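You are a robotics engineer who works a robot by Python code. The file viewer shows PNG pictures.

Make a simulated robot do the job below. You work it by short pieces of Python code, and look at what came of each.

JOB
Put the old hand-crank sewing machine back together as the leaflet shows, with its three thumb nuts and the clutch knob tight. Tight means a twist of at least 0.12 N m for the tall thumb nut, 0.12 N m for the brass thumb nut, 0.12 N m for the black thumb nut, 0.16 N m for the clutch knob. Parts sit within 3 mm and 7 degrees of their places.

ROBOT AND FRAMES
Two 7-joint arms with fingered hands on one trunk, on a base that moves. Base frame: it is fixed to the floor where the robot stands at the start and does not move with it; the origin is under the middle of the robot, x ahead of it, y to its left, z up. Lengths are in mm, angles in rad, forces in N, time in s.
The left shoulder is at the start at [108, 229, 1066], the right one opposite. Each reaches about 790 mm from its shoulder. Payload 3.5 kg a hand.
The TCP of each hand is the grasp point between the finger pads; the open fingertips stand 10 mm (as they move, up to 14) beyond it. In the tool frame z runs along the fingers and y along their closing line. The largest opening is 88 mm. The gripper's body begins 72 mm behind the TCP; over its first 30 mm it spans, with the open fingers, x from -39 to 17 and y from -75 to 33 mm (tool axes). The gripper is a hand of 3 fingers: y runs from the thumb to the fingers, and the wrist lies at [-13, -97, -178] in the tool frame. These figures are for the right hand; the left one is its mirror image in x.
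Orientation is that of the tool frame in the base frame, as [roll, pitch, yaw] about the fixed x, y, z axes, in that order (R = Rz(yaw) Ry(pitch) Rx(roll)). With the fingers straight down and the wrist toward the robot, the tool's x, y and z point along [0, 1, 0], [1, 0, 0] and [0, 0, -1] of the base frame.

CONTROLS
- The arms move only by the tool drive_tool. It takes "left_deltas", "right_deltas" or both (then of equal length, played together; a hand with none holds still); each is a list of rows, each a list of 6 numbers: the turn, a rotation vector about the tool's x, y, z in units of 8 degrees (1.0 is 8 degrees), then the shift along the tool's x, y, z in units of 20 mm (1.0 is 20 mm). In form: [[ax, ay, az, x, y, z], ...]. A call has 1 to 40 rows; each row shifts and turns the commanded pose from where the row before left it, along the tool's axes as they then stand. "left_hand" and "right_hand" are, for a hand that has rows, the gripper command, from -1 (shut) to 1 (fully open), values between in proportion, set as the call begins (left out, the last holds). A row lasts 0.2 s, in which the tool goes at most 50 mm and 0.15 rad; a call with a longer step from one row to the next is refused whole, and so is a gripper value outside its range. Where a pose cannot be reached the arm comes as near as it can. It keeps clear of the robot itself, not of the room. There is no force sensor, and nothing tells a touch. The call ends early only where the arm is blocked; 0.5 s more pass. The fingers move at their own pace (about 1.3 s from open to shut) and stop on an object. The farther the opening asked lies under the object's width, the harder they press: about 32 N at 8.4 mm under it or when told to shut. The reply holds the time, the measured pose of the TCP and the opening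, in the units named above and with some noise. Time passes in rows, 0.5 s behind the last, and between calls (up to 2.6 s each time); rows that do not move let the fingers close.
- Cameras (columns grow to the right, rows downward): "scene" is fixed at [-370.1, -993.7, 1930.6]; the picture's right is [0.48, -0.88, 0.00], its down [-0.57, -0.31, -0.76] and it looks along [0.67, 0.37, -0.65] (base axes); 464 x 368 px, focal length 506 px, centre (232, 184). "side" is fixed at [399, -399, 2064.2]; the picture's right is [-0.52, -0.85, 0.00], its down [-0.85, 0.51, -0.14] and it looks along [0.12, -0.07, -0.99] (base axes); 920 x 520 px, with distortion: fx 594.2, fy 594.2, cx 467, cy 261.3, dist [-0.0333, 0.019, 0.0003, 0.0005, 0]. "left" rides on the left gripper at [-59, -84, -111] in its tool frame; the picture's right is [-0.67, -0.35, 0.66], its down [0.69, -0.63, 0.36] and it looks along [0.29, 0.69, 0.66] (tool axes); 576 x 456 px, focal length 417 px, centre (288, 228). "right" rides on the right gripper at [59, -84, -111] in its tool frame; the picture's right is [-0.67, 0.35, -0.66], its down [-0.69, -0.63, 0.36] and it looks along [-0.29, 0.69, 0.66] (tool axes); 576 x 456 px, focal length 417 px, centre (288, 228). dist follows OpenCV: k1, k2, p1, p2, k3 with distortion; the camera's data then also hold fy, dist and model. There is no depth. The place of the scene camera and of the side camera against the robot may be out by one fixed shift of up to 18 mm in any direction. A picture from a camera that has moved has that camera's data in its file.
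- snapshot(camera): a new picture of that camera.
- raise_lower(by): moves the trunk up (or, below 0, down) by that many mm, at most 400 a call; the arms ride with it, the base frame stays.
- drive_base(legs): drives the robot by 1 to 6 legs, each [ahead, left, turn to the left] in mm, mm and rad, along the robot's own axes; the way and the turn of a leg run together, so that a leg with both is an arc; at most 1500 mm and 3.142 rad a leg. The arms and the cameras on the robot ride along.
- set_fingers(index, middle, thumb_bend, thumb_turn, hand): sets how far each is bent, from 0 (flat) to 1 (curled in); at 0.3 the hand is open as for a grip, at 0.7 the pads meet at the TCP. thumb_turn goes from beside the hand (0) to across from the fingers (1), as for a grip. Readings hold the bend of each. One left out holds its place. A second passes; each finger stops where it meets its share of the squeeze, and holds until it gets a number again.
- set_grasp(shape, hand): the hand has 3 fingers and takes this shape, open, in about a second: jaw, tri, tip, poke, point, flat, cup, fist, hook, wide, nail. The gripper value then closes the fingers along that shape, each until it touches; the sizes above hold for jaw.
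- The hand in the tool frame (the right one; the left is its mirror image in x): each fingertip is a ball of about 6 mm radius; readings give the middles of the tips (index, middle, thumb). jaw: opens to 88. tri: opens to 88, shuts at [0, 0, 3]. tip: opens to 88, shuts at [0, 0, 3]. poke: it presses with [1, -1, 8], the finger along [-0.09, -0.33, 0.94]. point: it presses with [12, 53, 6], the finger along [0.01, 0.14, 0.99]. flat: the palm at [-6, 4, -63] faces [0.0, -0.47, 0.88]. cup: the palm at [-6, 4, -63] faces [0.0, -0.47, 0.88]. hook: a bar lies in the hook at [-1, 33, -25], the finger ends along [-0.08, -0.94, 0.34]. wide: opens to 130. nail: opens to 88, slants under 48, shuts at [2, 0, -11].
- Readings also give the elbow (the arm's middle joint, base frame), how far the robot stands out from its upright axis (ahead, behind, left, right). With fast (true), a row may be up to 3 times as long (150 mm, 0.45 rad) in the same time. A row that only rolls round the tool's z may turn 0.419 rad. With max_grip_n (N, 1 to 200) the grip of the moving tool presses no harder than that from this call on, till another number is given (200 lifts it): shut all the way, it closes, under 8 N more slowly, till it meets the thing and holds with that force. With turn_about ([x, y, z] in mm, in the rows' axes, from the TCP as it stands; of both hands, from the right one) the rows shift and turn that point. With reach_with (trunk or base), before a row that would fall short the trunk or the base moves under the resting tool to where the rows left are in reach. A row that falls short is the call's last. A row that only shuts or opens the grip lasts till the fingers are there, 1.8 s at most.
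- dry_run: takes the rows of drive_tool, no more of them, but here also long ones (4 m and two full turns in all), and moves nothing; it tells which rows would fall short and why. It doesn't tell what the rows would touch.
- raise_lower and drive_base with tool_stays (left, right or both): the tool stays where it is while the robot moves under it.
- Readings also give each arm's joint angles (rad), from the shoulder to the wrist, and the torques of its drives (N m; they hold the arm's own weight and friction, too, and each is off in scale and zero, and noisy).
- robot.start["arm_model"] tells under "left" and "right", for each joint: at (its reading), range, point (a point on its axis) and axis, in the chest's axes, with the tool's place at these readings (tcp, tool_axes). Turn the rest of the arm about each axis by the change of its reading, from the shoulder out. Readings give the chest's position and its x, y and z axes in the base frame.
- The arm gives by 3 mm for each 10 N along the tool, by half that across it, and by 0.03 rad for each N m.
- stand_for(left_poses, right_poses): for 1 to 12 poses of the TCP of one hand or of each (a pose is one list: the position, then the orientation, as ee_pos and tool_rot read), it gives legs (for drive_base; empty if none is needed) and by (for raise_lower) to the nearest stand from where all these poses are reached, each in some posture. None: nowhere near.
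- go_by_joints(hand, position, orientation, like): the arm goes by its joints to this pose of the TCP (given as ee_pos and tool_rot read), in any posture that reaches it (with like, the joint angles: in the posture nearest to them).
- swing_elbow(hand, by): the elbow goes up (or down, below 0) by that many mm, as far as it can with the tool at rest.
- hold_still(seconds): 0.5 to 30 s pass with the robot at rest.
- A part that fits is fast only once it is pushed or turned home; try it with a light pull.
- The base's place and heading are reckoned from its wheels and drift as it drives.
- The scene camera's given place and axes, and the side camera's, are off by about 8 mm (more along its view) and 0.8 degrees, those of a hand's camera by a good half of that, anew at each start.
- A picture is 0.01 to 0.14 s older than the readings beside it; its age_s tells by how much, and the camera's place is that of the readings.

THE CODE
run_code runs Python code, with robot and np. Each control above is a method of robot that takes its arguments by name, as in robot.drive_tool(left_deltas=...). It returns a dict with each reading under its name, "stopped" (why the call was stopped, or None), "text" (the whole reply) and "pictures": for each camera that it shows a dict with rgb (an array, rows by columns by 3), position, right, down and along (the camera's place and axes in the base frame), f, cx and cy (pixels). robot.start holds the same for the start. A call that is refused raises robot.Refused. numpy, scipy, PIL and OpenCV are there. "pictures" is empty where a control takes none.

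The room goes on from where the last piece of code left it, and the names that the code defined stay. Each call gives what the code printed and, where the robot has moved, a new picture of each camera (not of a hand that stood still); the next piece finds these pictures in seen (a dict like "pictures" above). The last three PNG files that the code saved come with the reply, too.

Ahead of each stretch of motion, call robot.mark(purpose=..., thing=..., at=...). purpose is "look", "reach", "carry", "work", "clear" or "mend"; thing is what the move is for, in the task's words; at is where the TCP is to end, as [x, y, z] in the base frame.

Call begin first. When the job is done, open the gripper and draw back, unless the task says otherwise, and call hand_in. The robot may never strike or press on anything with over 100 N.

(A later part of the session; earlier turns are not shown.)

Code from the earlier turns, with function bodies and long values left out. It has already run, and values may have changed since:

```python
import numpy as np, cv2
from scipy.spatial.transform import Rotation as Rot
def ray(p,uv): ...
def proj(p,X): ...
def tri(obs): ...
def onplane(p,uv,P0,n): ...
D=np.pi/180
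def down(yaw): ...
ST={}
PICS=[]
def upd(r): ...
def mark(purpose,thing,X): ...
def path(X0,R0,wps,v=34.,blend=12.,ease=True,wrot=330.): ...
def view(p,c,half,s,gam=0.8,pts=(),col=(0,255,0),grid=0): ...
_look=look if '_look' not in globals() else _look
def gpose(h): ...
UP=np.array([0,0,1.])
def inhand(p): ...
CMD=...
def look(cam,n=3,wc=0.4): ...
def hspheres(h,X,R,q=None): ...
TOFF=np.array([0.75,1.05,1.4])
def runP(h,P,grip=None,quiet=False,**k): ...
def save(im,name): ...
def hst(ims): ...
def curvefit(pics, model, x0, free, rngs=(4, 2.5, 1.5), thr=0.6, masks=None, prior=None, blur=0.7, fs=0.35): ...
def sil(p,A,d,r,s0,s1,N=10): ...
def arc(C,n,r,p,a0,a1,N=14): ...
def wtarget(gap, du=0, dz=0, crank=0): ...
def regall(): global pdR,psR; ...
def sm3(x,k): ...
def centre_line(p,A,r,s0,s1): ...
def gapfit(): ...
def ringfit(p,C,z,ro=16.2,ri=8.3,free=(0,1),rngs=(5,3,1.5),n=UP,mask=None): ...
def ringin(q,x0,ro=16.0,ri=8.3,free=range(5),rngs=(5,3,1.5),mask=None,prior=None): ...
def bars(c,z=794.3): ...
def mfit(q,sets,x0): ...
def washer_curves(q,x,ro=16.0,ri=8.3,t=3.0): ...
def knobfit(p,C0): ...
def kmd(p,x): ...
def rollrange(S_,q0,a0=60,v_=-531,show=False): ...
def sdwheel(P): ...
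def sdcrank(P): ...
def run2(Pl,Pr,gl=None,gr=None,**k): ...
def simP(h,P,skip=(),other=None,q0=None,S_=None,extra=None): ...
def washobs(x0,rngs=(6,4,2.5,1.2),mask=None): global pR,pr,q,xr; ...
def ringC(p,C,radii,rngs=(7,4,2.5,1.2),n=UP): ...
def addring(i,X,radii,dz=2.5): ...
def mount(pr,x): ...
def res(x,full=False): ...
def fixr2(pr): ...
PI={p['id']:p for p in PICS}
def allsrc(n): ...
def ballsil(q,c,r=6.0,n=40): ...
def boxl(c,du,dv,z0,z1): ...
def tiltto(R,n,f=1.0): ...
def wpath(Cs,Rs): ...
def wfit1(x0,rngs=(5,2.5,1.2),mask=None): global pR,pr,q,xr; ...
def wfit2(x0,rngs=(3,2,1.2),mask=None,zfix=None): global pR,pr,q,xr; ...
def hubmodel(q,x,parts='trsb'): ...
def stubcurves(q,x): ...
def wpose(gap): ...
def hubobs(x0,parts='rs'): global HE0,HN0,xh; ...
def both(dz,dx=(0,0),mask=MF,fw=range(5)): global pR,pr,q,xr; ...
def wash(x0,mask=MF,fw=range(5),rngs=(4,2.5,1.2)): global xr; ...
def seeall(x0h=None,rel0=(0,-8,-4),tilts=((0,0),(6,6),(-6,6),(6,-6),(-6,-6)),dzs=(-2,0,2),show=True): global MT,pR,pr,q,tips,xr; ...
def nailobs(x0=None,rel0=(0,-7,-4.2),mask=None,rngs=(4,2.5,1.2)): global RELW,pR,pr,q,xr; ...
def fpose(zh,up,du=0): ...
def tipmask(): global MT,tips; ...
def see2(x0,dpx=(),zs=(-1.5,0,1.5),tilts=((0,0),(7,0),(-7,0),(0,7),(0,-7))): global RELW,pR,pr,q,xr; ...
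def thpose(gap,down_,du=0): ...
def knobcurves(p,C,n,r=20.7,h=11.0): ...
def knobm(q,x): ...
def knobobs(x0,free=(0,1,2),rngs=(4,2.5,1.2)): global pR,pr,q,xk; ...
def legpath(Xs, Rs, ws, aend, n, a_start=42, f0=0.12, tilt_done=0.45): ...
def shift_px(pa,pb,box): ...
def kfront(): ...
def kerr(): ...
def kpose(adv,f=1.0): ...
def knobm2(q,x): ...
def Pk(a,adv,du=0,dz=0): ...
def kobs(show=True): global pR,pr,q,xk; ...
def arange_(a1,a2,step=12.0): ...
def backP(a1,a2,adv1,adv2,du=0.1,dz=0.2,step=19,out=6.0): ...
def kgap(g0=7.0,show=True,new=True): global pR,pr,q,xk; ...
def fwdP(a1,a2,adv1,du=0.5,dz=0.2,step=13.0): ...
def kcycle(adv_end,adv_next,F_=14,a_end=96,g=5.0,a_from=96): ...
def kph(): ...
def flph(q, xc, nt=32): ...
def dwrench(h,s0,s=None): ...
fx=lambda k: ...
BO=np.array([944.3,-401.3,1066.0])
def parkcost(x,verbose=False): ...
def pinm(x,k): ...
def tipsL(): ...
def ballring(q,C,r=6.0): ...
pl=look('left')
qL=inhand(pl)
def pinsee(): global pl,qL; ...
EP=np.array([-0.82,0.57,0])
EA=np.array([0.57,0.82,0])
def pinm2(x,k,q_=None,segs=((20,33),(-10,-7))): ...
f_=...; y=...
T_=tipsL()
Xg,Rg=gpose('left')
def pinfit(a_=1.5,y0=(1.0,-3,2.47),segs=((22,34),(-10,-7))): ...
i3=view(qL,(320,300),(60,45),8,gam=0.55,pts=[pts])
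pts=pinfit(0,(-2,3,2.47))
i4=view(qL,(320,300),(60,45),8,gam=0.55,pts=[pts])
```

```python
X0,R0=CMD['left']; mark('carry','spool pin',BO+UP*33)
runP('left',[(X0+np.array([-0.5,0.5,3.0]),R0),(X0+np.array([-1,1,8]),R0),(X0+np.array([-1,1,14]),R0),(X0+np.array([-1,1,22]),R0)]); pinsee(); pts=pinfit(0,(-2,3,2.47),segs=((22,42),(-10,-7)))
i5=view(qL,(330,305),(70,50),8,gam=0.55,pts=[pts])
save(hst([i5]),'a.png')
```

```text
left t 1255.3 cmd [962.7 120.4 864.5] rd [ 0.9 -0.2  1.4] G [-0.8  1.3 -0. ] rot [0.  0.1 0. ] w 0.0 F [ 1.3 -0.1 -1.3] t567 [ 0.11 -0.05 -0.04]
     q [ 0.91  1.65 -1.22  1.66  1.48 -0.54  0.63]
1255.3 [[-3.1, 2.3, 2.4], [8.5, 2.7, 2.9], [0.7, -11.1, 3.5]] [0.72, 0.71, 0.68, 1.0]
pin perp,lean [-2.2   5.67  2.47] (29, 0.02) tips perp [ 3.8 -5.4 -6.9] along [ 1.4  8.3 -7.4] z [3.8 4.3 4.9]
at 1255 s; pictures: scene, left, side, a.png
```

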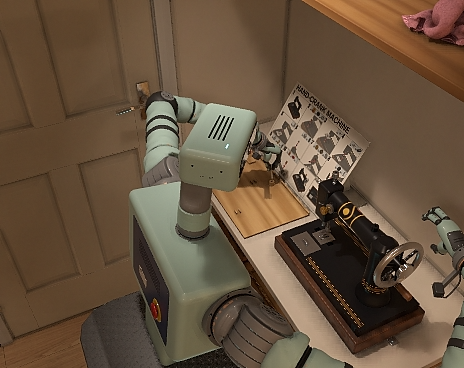

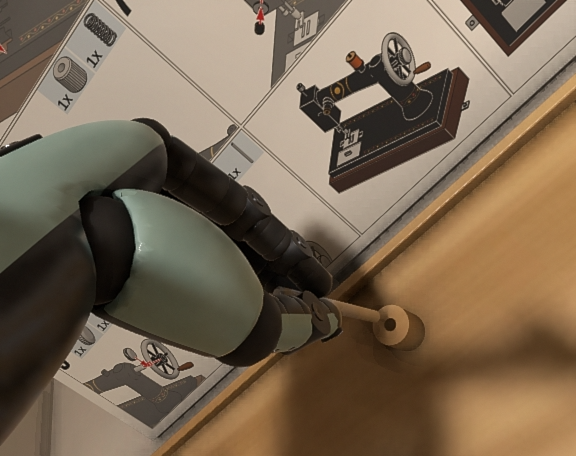

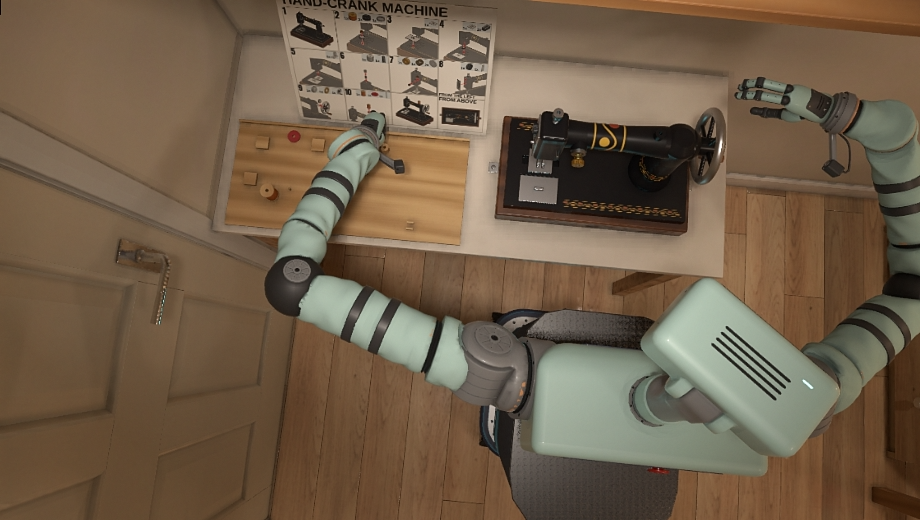

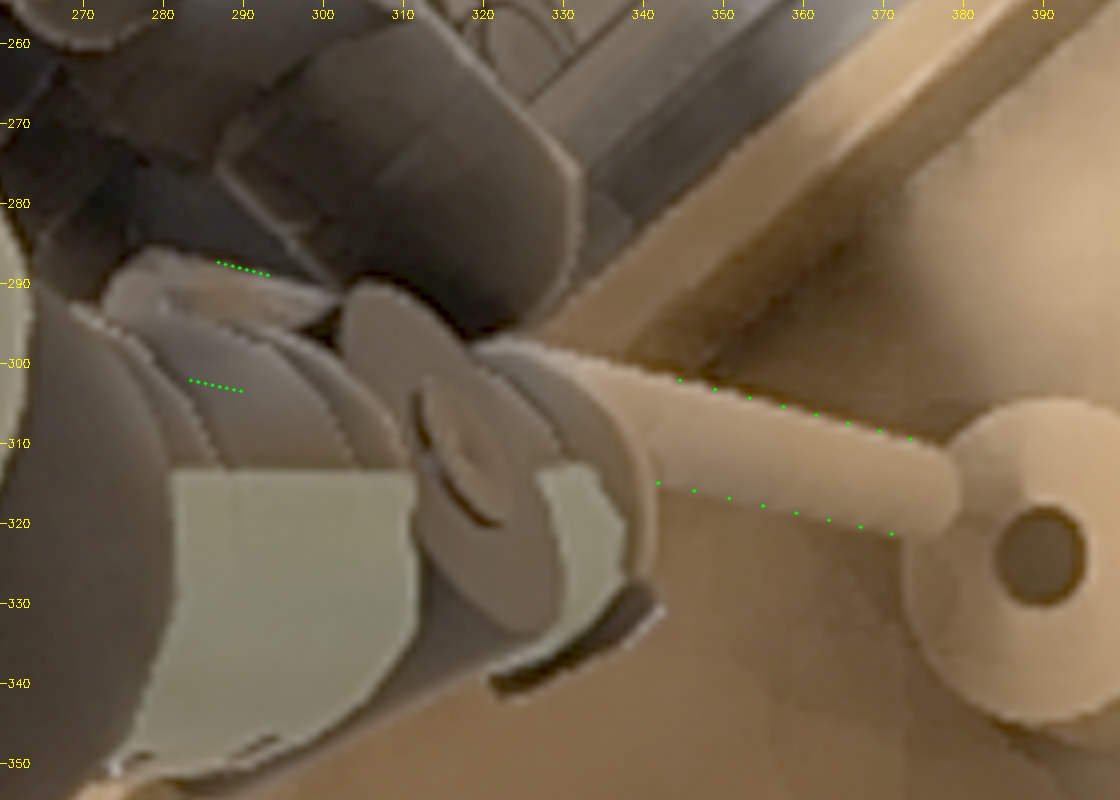

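```python
YB=-35
EXP=np.array([[0,0,z,4] for z in (10,20,30,43)],float)
P=path(*CMD['left'],[(np.array([955,95,930.]),down(-3)),(np.array([935,-60,1130.]),down(-16)),(np.array([935,-200,1172.]),down(-26)),(BO+np.array([-2,25,82]),down(YB)),(BO+np.array([-1,0,62]),down(YB))],v=36,blend=40)
out=simP('left',P,skip=('pin','stand'),extra=EXP,other=hspheres('right',*CMD['right']))
mark('carry','spool pin',P[-1][0])
runP('left',P)
pinsee(); pts=pinfit(0,(-2,5,2.47),segs=((22,42),(-10,-7)))
pr=look('right'); pR=fixr2(pr)
save(hst([view(qL,(345,310),(80,60),6.5,gam=0.5,pts=[pts]),view(pR,(90,195),(75,65),6,gam=0.55)]),'a.png')
```

```text
left rows 21 err 0.2 dq 0.11 m 0.5 q [ 1.84  0.72 -1.11  1.72  1.83 -1.59  1.33] 
    clear [(21.0, 'arm', 23, 20), (26.4, 'pillar', 23, 20), (27.6, 'topnut', 23, 14)] other 82
left t 1260.6 cmd [ 943.3 -401.3 1128. ] rd [-0.5 -0.9  0.2] G [-0.8 -0.9 -0.4] rot [ 0.  -0.2 -0.1] w 0.0 F [-0.3  0.2  0.4] t567 [-0.01 -0.01  0.  ]
     q [ 1.84  0.74 -1.11  1.75  1.82 -1.58  1.34]
1260.6 [[-4.2, 1.5, 1.5], [7.6, 3.6, 1.8], [0.7, -11.1, 3.5]] [0.72, 0.71, 0.68, 1.0]
pin perp,lean [-2.47  6.19  2.47] (30, 0.21) tips perp [ 4.3 -4.2 -6.9] along [ 0.1  8.6 -7.4] z [2.9 3.2 4.9]
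at 1261 s; pictures: scene, left, side, a.png
```

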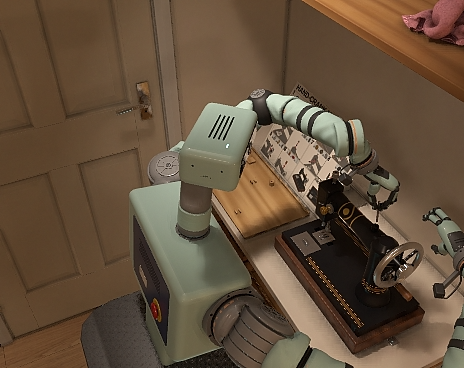

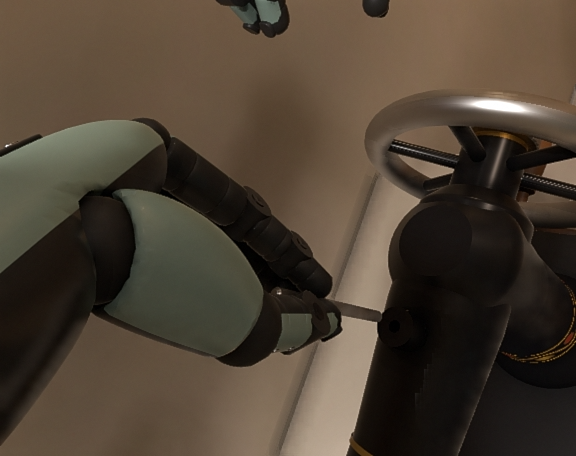

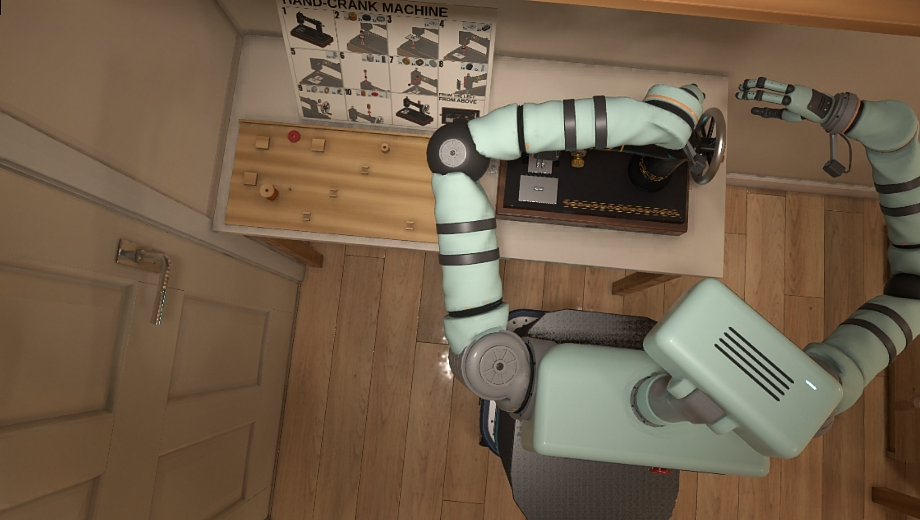

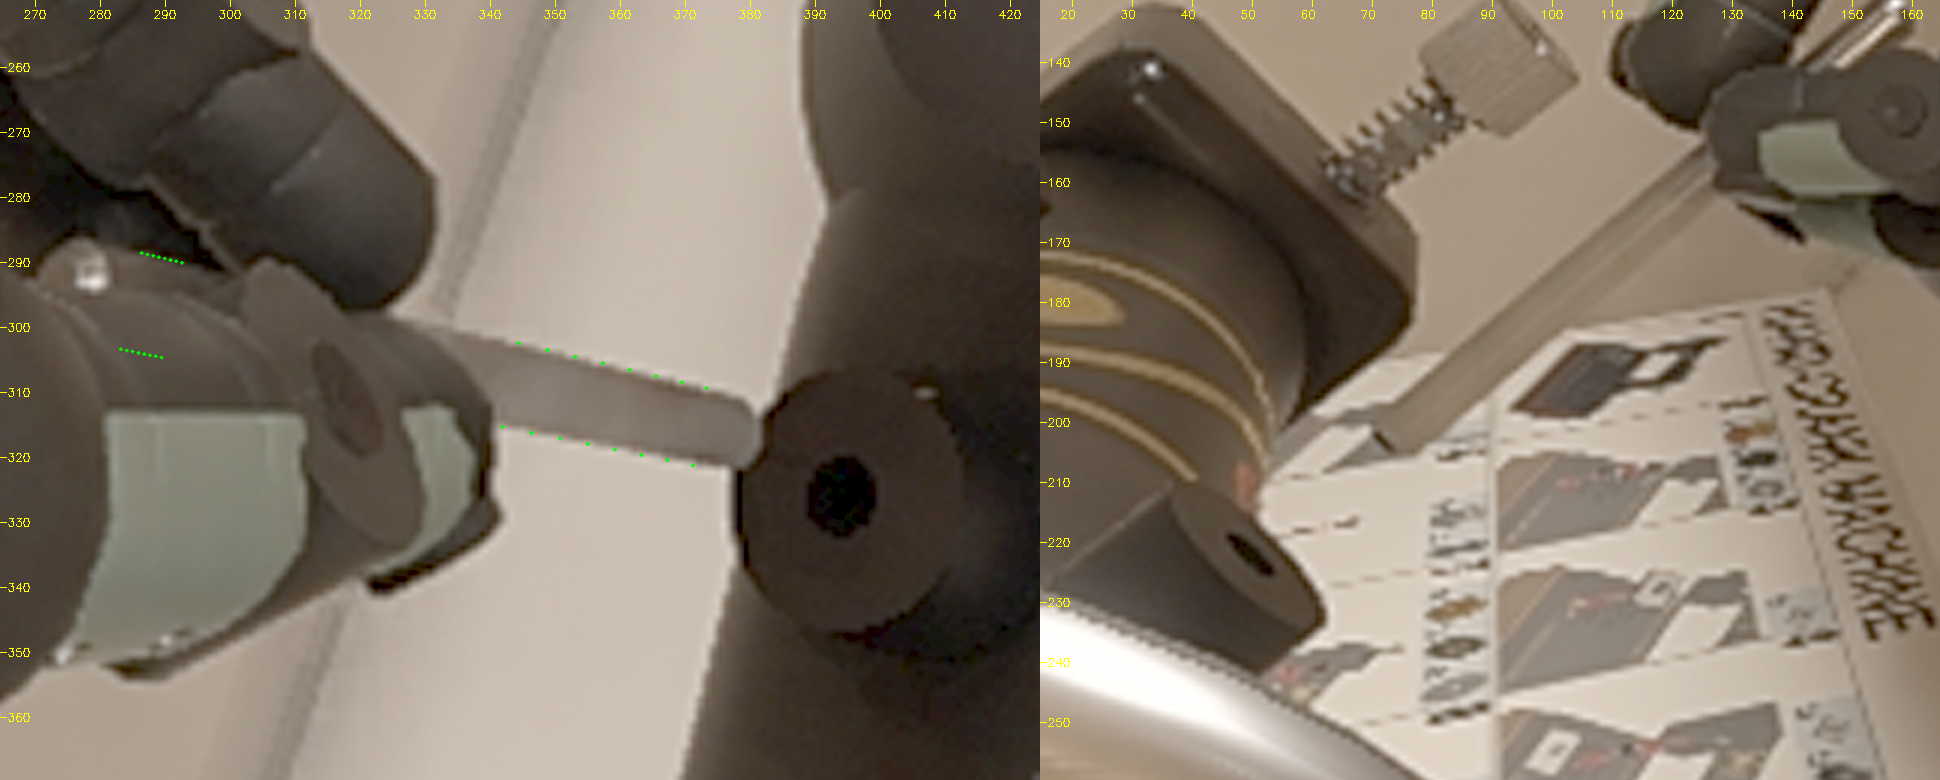

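```python
def shiftc(p,d):
    q_=dict(p); q_['position']=p['position']+d; return q_
def regboss(p,uv,arcs,rb=9.0):
    # move the camera across its view so that the boss top falls on BO
    r_=ray(p,uv); r_=r_[1] if isinstance(r_,tuple) else r_; r_=np.ravel(r_); r_/=np.linalg.norm(r_); e=BO-p['position']; d=e-r_*(e@r_); p1=shiftc(p,d)
    a=np.cross(r_,UP); a/=np.linalg.norm(a); b=np.cross(r_,a)
    m=lambda x,k:[arc(BO+a*x[0]+b*x[1],UP,x[2+j],p1,a0_,a1_,n_) for j,a0_,a1_,n_ in arcs]
    x,st_,E=curvefit([p1],m,[0,0,2.8,rb],[0,1],rngs=(2.0,1.2),thr=0.25)
    return shiftc(p1,-a*x[0]-b*x[1]),st_,(d-a*x[0]-b*x[1]).round(1)
AF=[(0,0,350,24),(1,0,350,36)]
cL,s1,d1=regboss(pl,(394.2,326.0),AF); cR,s2,d2=regboss(pR,(50.0,222.0),AF); print(s1,d1,s2,d2)
def pin3(x,k,cams,s1=30):
    d=np.array([x[3]*D,x[4]*D,1.]); d/=np.linalg.norm(d); A=BO+np.array(x[:3]); c=cams[k]
    return sil(c,A,d,2.47,2,(24,s1)[k],12)+[arc(A+d*0.3,d,2.2,c,-50,50,7)]
b0=tri([(cL,(376.5,315.8)),(cR,(72.8,202.8))]); print(b0[0]-BO,b0[1])
xp,st_,E=curvefit([cL,cR],lambda x,k:pin3(x,k,(cL,cR)),np.r_[b0[0]-BO,0,5],range(5),rngs=(4,2.5,1.2),thr=0.3); print(xp.round(2),st_)
def show2(pts,hl=(60,45),hr=(55,45),cl=(365,315),cr=(85,195)):
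    save(hst([view(cL,cl,hl,8,gam=0.5,pts=[pts[0]]),view(cR,cr,hr,8,gam=0.55,pts=[pts[1]])]),'a.png')
bpts=lambda c:np.concatenate([arc(BO,UP,2.8,c,0,350,16),arc(BO,UP,9,c,0,350,30)])
show2([np.r_[np.concatenate(pin3(xp,k,(cL,cR))),bpts(c)] for k,c in enumerate((cL,cR))])
```

```text
(56, 0.18) [0.4 1.6 0.1] (59, 0.16) [0.9 0.2 1.2]
[-0.63 -1.   16.61] [0.02 0.02]
[-0.48 -0.96 15.6  -0.73  6.04] (61, 0.17)
at 1261 s; pictures: a.png
```

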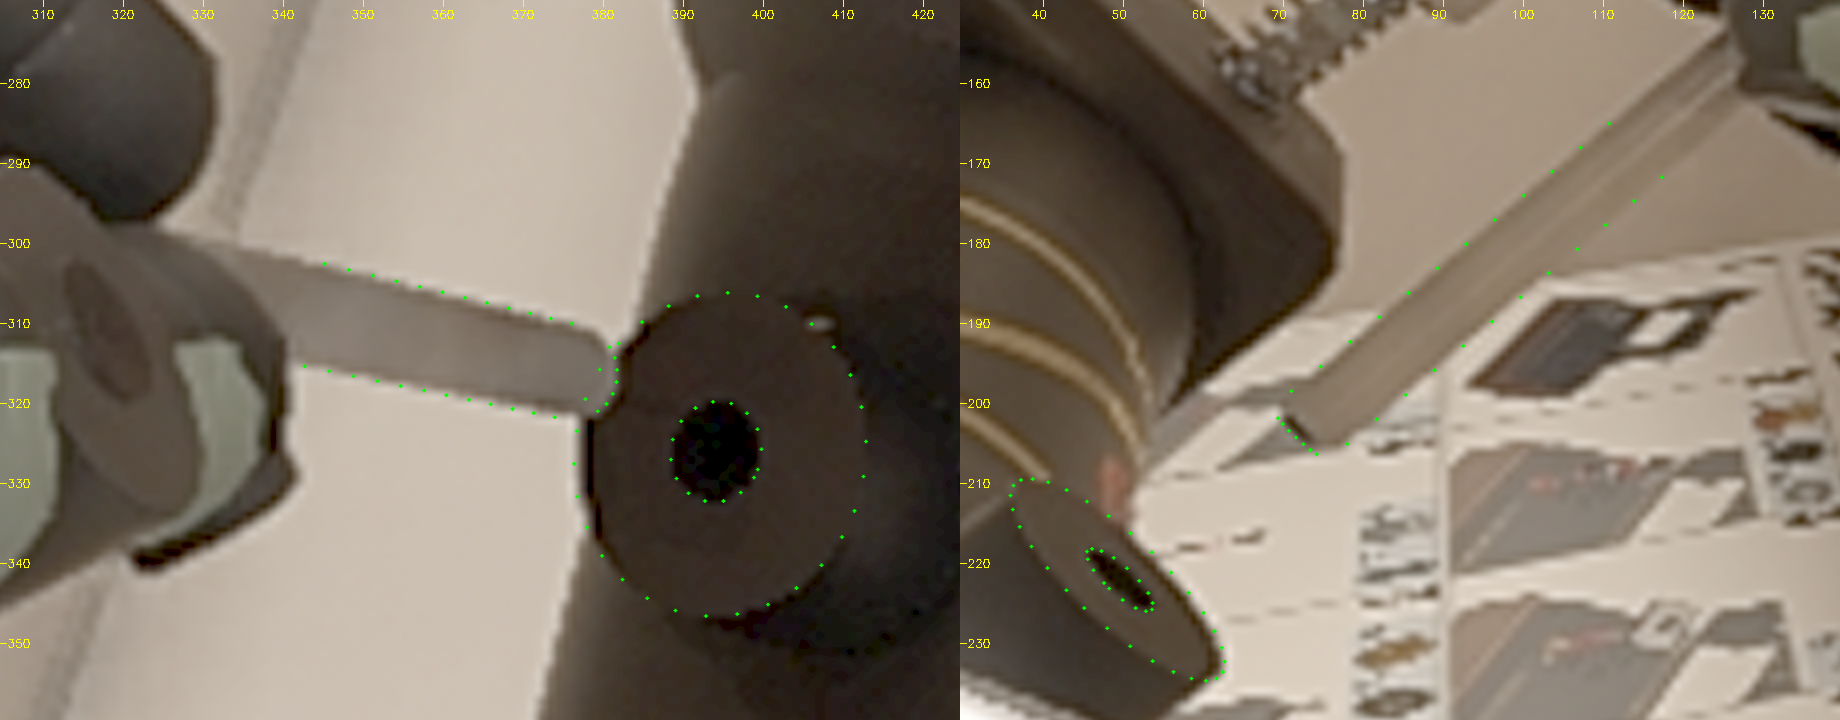

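```python
def pinmove(xp,zt,n=4,lat=(0,0),ktilt=1.0):
    X0,R0=CMD['left']; Xg=gpose('left')[0]; foot=BO+xp[:3]-d1; arm_=foot-Xg
    d=np.array([xp[3]*D,xp[4]*D,1.]); d/=np.linalg.norm(d); w=np.cross(d,UP)*ktilt
    dl=np.array([lat[0]-xp[0],lat[1]-xp[1],zt-xp[2]]); P=[]
    for s in np.r_[np.linspace(0,1,n+1)[1:]]:
        s1=min(1,s*1.35); Rr=Rot.from_rotvec(w*s1).as_matrix(); P.append((X0+arm_-Rr@arm_+dl*np.array([s1,s1,s]),Rr@R0))
    return P
def pinobs(x0,show=True,s1=30,free=range(5)):
    global pl,pR,cL,cR,d1,d2,xp,qL
    pl=look('left'); qL=inhand(pl); pR=fixr2(look('right'))
    cL,sa,d1=regboss(pl,proj(shiftc(pl,d1),BO).ravel(),AFL); cR,sb,d2=regboss(pR,proj(shiftc(pR,d2),BO).ravel(),AFR); print(sa,d1,sb,d2)
    xp,st_,E=curvefit([cL,cR],lambda x,k:pin3(x,k,(cL,cR),s1),x0,free,rngs=(4,2.5,1.2),thr=0.3); print(ST['clock'],'pin',xp.round(2),st_,ST['left_fingertips'])
    if show: show2([np.r_[np.concatenate(pin3(xp,k,(cL,cR),s1)),bpts(c)] for k,c in enumerate((cL,cR))],cl=proj(cL,BO+UP*10).ravel(),cr=proj(cR,BO+UP*18).ravel())
AFL=[(0,-110,110,16),(1,0,350,36)]; AFR=[(0,-110,110,16),(1,-150,150,36)]
P=pinmove(xp,2.5,n=5); print(P[-1][0].round(1)); simP('left',P,extra=None)
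mark('carry','spool pin',P[-1][0])
runP('left',P); pinobs(np.array([0,0,2.5,0,0]))
```

```text
[ 944.4 -405.2 1114.8]
left rows 5 err 0.2 dq 0.02 m 0.8 q [ 1.87  0.67 -1.17  1.67  1.86 -1.65  1.33] 
    clear [] 
left t 1262.0 cmd [ 944.4 -405.2 1114.8] rd [0.3 1.3 0.4] G [-1.9  1.3 -2.2] rot [-0.1  0.2 -0.1] w 0.0 F [-0.6  0.4  0.7] t567 [-0.07  0.02  0.  ]
     q [ 1.88  0.68 -1.17  1.69  1.87 -1.65  1.34]
(45, 0.2) [0.4 1.9 0.3] (51, 0.2) [0.8 0.2 1.2]
1262.0 pin [-0.88  1.29  3.15  0.79  0.68] (59, 0.19) [[-4.2, 1.5, 1.5], [7.6, 3.6, 1.8], [0.7, -11.1, 3.5]]
at 1262 s; pictures: scene, left, side, a.png
```

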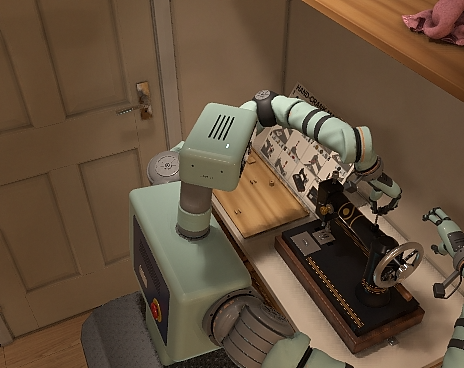

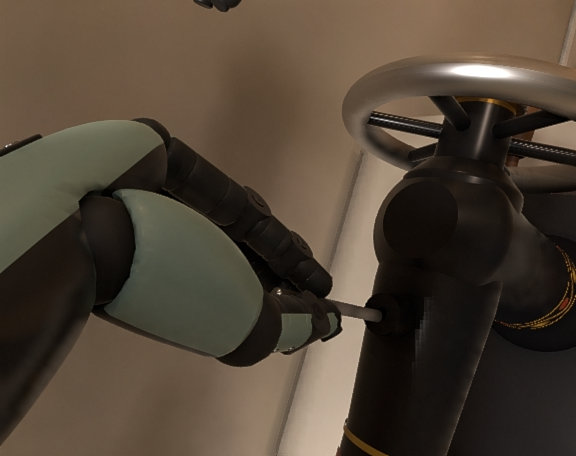

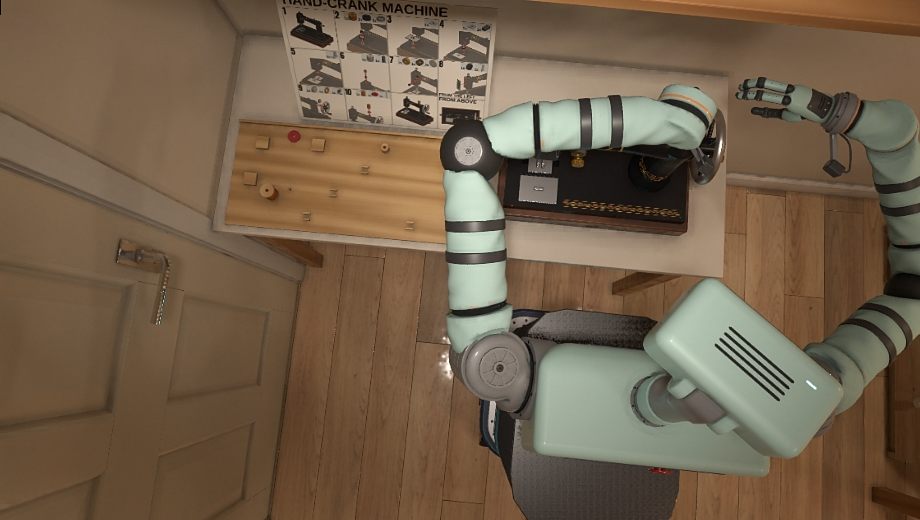

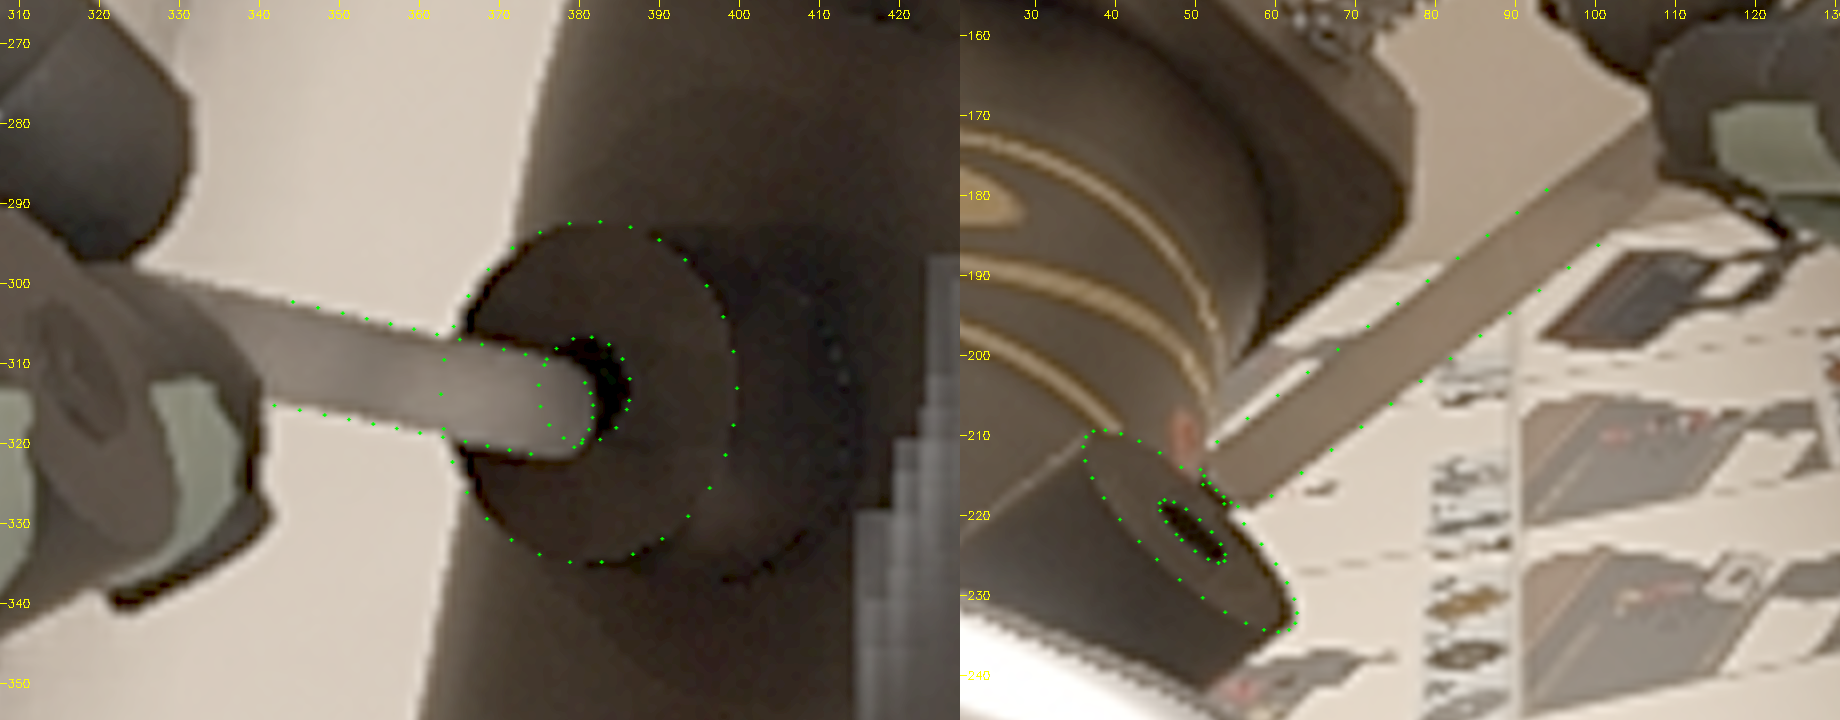

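```python
P=pinmove(xp,1.0,n=3,ktilt=0.0)
runP('left',P); pinobs(np.array([0,0,1.0,0.5,0.5]))
```

```text
left t 1263.0 cmd [ 945.2 -406.5 1112.7] rd [ 1.2 -0.2  0.6] G [1.1 1.9 0.7] rot [-0.1  0.2 -0. ] w 0.0 F [-0.5  0.4  0.4] t567 [-0.09  0.05 -0.02]
     q [ 1.88  0.68 -1.17  1.68  1.86 -1.65  1.33]
(40, 0.31) [-0.6  2.1 -0.3] (50, 0.19) [0.8 0.2 1.2]
1263.0 pin [ 0.19 -0.06  1.37  0.61  0.47] (57, 0.2) [[-4.2, 1.5, 1.5], [7.6, 3.6, 1.8], [0.7, -11.1, 3.5]]
at 1263 s; pictures: scene, side, a.png
```

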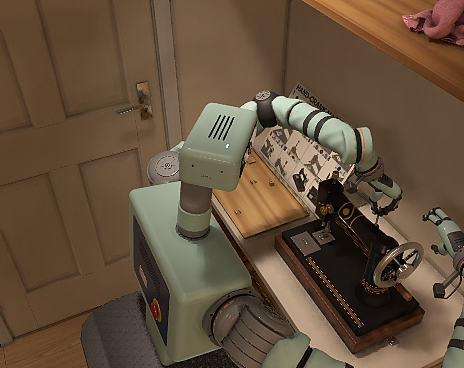

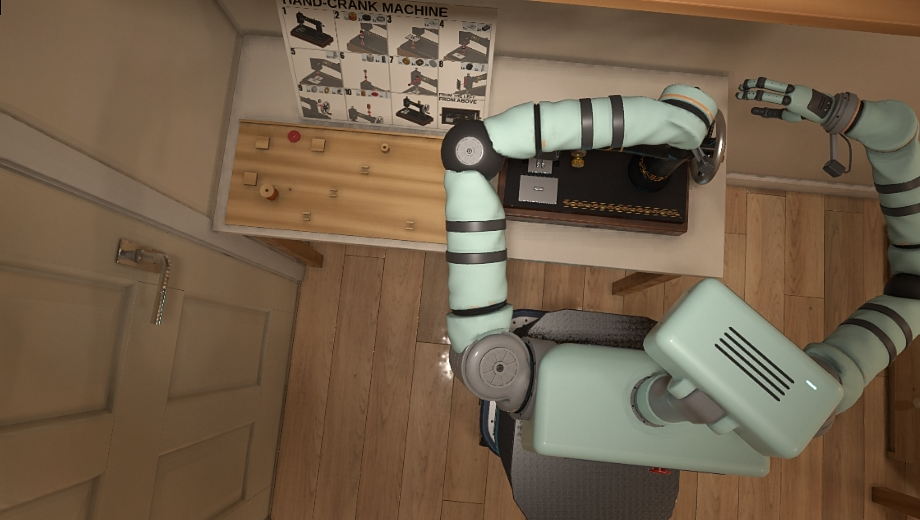

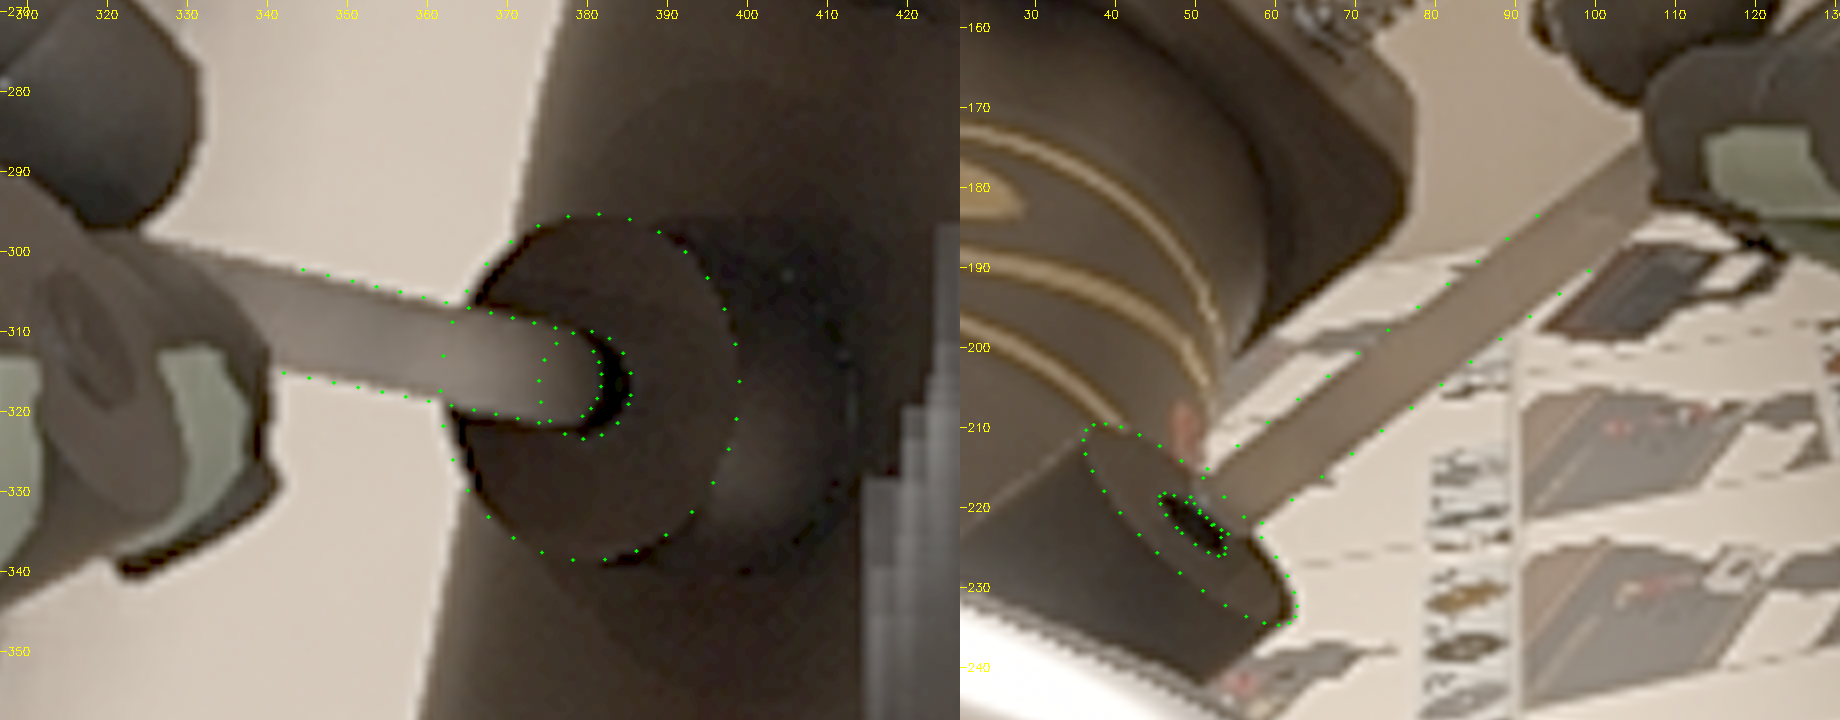

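```python
pl0=pl
X0,R0=CMD['left']; mark('carry','spool pin',X0-UP*14)
runP('left',[(X0+np.array([-0.15,0,-z]),R0) for z in (1.2,2.6,4.2,6,8,10)])
def pinin(show=True):
    global pl,pR,cL,cR,d1,d2,xp,qL
    pl=look('left'); qL=inhand(pl); pR=fixr2(look('right')); cR=shiftc(pR,d2); cL=shiftc(pl,d1)
    print(ST['clock'],ST['left_fingertips'],'top shift px',shift_px(pl0,pl,(271,285,288,294)))
    if show: save(hst([view(pl,(325,305),(65,45),8,gam=0.5),view(cR,(90,190),(55,45),8,gam=0.55,pts=[bpts(cR)])]),'a.png')
pinin()
```

```text
left t 1264.6 cmd [ 945.1 -406.5 1102.7] rd [-1.4 -0.7  1.7] G [-1.1  0.2 -0. ] rot [-0.1  0.2 -0. ] w 0.0 F [-1.1  1.4  2.8] t567 [-0.04  0.05  0.03]
     q [ 1.86  0.67 -1.18  1.7   1.84 -1.63  1.34]
1264.6 [[-4.5, 3.4, 2.2], [7.6, 3.6, 1.8], [1.1, -9.7, 3.1]] top shift px (array([ 3.44, -8.35]), 0.819)
at 1265 s; pictures: scene, left, side, a.png
```

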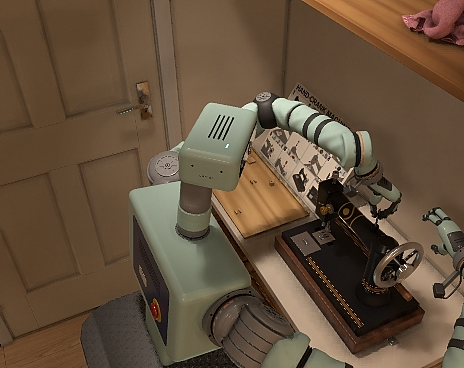

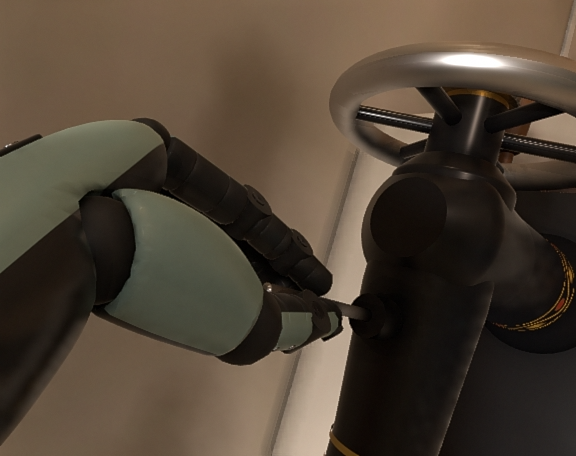

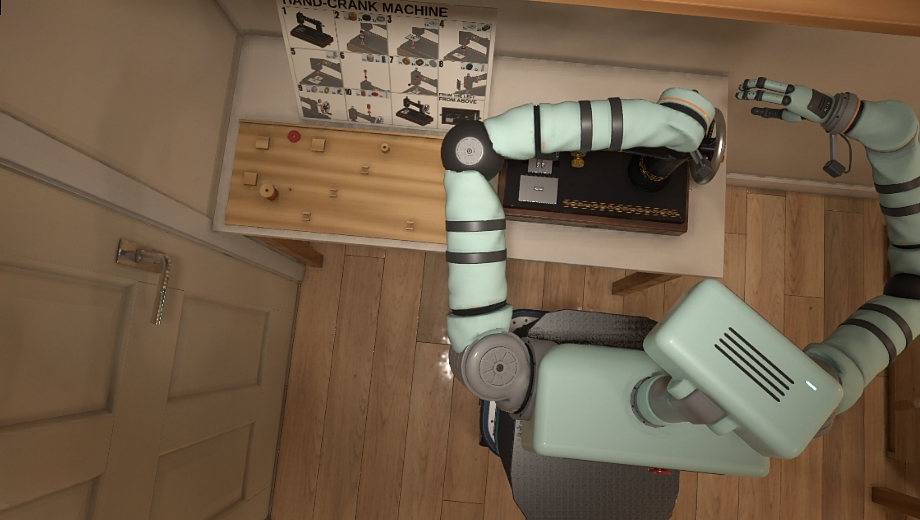

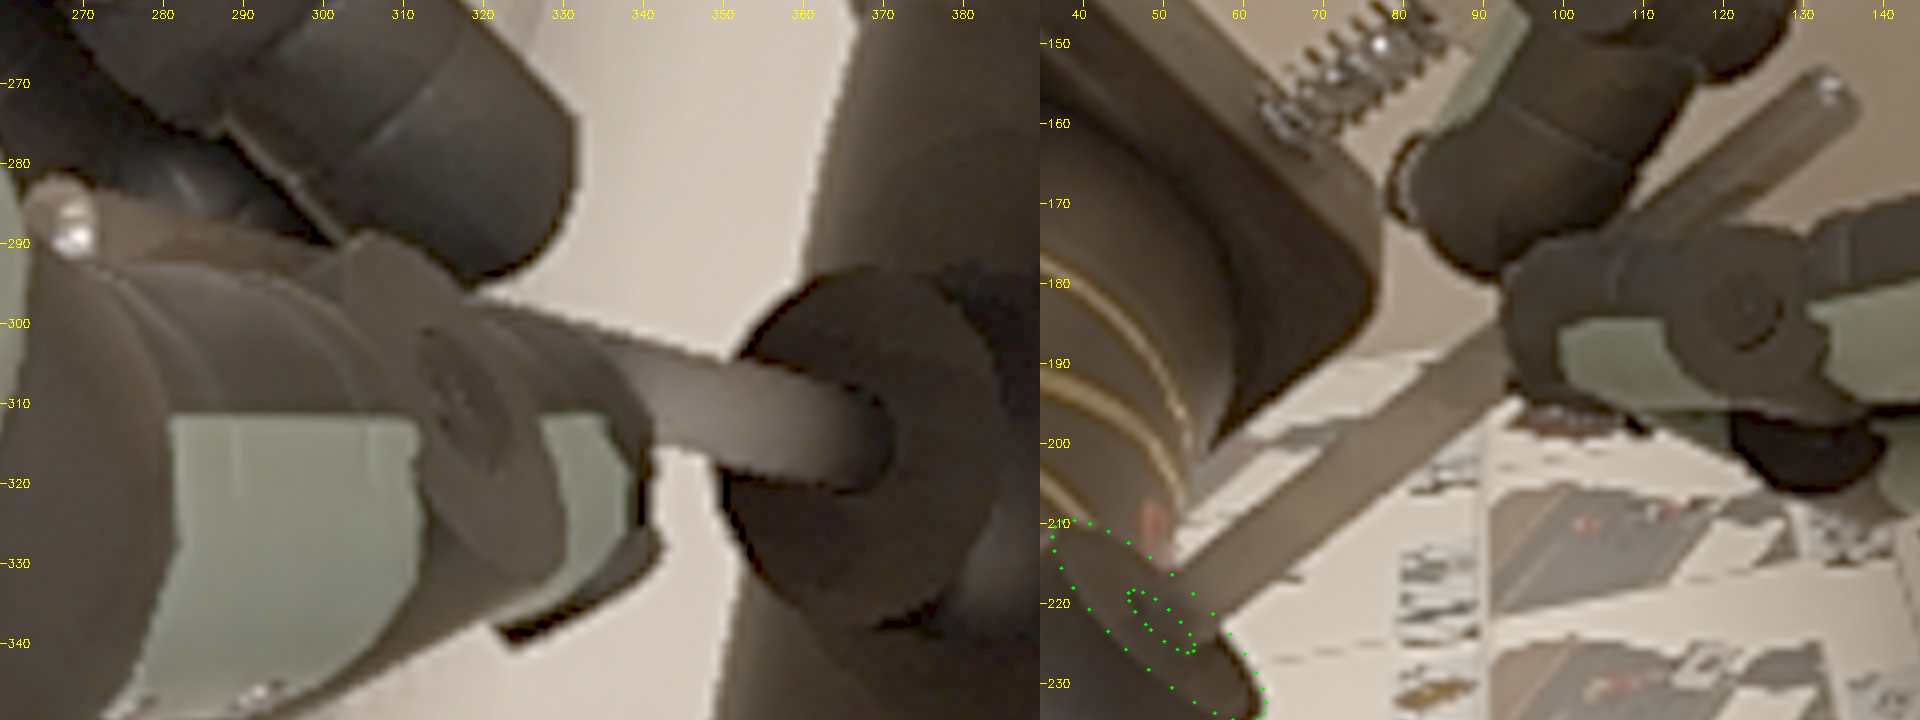

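```python
AFL2=[(1,0,350,36)]; AFR2=[(1,-140,140,36)]
def pintop(x0,segL=(3,14),segR=((2,22),(42,52)),useL=True):
    # x: lean u, lean v, height of the top
    global cL,cR,d1,d2,xt
    cR,sb,d2=regboss(pR,proj(shiftc(pR,d2),BO).ravel(),AFR2)
    if useL: cL,sa,d1=regboss(pl,proj(shiftc(pl,d1),BO).ravel(),AFL2)
    def m(x,k):
        d=np.array([x[0]*D,x[1]*D,1.]); d/=np.linalg.norm(d); A=BO+np.array([x[3],x[4],0])
        if k==1: return sil(cL,A,d,2.47,*segL,10)
        return sum([sil(cR,A,d,2.47,a,b,10) for a,b in segR],[])+[arc(A+d*x[2],d,1.8,cR,130,230,7)]
    xt,st_,E=curvefit([cR,cL] if useL else [cR],m,np.r_[x0,0,0],[0,1,2,3,4] if useL else [0,2],rngs=(3,2,1.2),thr=0.3,prior=[5,5,5,0.4,0.4]); print('pin lean,top,offset',xt.round(2),st_,d1,d2)
    show2([np.r_[np.concatenate(m(xt,1)),bpts(cL)],np.r_[np.concatenate(m(xt,0)),bpts(cR)]],cl=proj(cL,BO+UP*15).ravel(),cr=proj(cR,BO+UP*28).ravel())
pintop([1,1,56])
```

```text
pin lean,top,offset [-0.26 -0.49 57.88  0.1  -0.03] (59, 0.19) [0.4 2.2 0.4] [0.8 0.2 1.3]
at 1265 s; pictures: a.png
```

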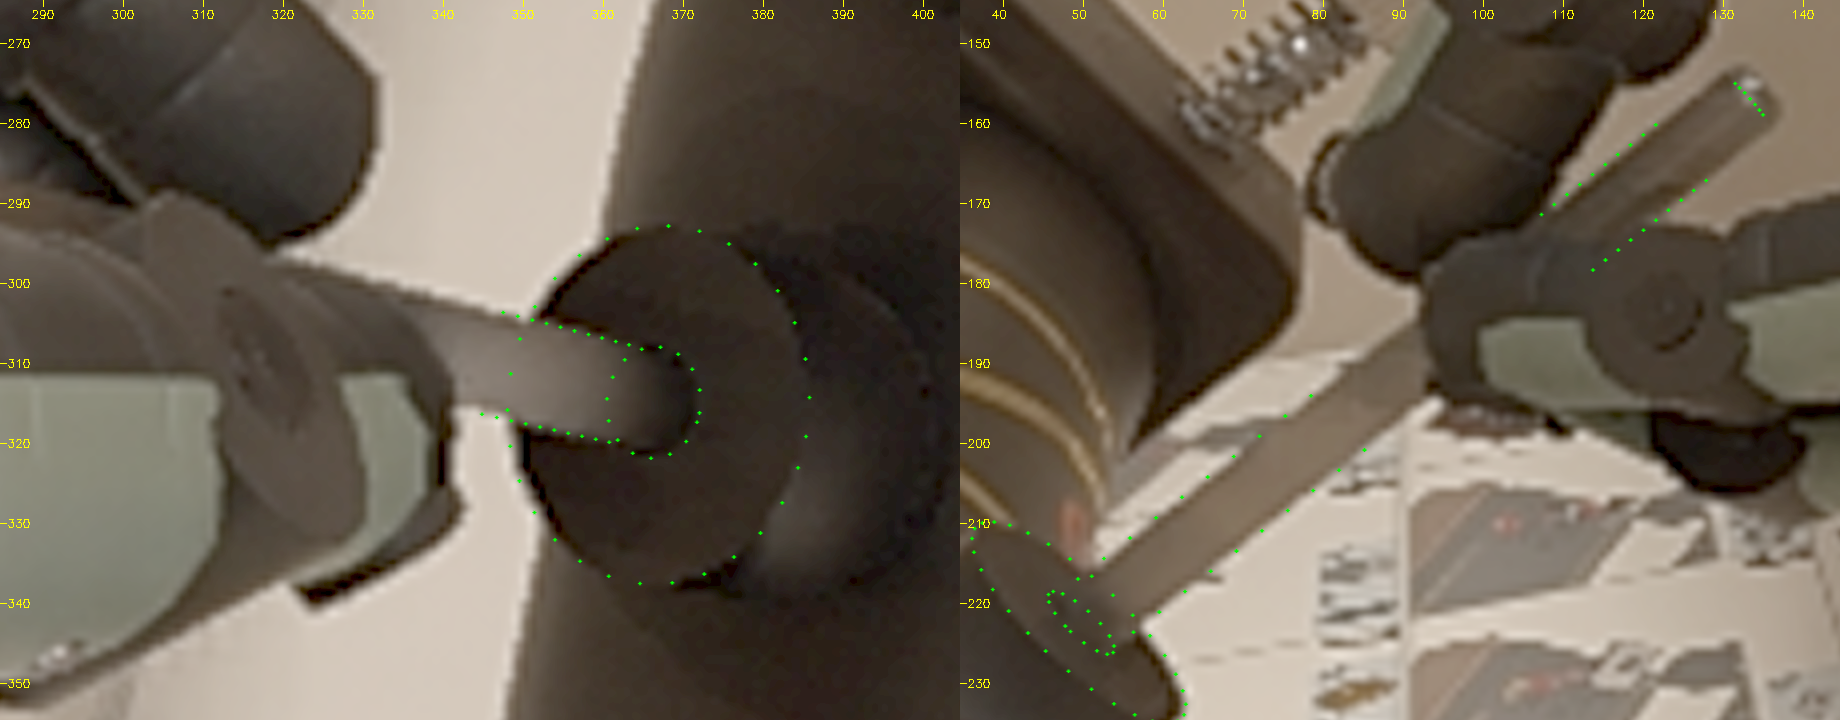

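```python
FD=np.array([0.09,-0.33,0.94]); FD/=np.linalg.norm(FD); PT=np.array([-1,-1,8.])+TOFF*0
R_=down(YB); w_=np.cross(R_@FD,-UP); RPK=Rot.from_rotvec(w_/np.linalg.norm(w_)*np.arcsin(np.linalg.norm(w_))*0.85).as_matrix()@R_
print((RPK@FD).round(2))
TOPW=BO-d1+UP*59
X0,R0=CMD['left']
Xpk=TOPW+UP*14-RPK@PT
P=path(X0,R0,[(X0+UP*30,R0),(Xpk,RPK)],v=12,blend=8)
print(Xpk.round(1)); o=simP('left',P,other=hspheres('right',*CMD['right']))
o=simP('left',[(Xpk-UP*28,RPK)],q0=o[0][-1])
c0=shiftc(pl0,np.array([-0.6,2.1,-0.3])); print(onplane(c0,(277.5,291.5),BO+np.array([0.19+0.6,0,0]),np.array([1.,0,0]))-BO)
```

```text
[-0.03  0.04 -1.  ]
[ 943.8 -401.4 1146.5]
left rows 16 err 0.2 dq 0.04 m 0.57 q [ 1.71  0.83 -1.02  1.95  1.49 -1.39  1.43] 
    clear [(28.3, 'pillar', 0, 0)] other 68
left rows 1 err 0.0 dq 0 m 0.53 q [ 1.65  0.83 -1.05  1.98  1.41 -1.36  1.45] 
    clear [] 
[ 0.79 -0.52 61.19]
at 1265 s; pictures: none, as the robot has not moved
```

```python
print([(k,PI[k]['cam'],PI[k]['st']['clock']) for k in list(PI)[-6:]], len(PI))
big=[k for k,x in globals().items() if isinstance(x,(list,dict)) and len(x)>600 and k not in('PI','LOG')]; print(big)
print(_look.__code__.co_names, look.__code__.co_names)
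```

```text
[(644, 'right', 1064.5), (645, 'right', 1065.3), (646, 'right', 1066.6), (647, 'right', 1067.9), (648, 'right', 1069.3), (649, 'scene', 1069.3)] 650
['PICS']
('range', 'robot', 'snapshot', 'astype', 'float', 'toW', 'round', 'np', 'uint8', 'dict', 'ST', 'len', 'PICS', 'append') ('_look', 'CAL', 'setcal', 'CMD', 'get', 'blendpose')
at 1265 s; pictures: none, as the robot has not moved
```

```python
L=[(i,p['cam'],p['st']['clock']) for i,p in enumerate(PICS)][-9:]; print(L)
rs_=[p for p in PICS[-12:] if p['cam']=='right']
marks=np.array([BO+UP*z for z in range(50,72,2)])
ims=[view(shiftc(fixr2(p),d2),(140,150),(26,26),11,gam=0.55,pts=[marks]) for p in rs_[-3:]]
save(hst(ims),'a.png'); print(proj(cR,marks).round(1).tolist())
```

```text
[(749, 'left', 1255.3), (750, 'left', 1260.6), (751, 'right', 1260.6), (752, 'left', 1262.0), (753, 'right', 1262.0), (754, 'left', 1263.0), (755, 'right', 1263.0), (756, 'left', 1264.6), (757, 'right', 1264.6)]
[[121.9, 165.8], [124.8, 163.6], [127.6, 161.3], [130.4, 159.1], [133.3, 156.9], [136.1, 154.7], [138.9, 152.5], [141.7, 150.3], [144.6, 148.0], [147.4, 145.8], [150.2, 143.6]]
at 1265 s; pictures: a.png
```

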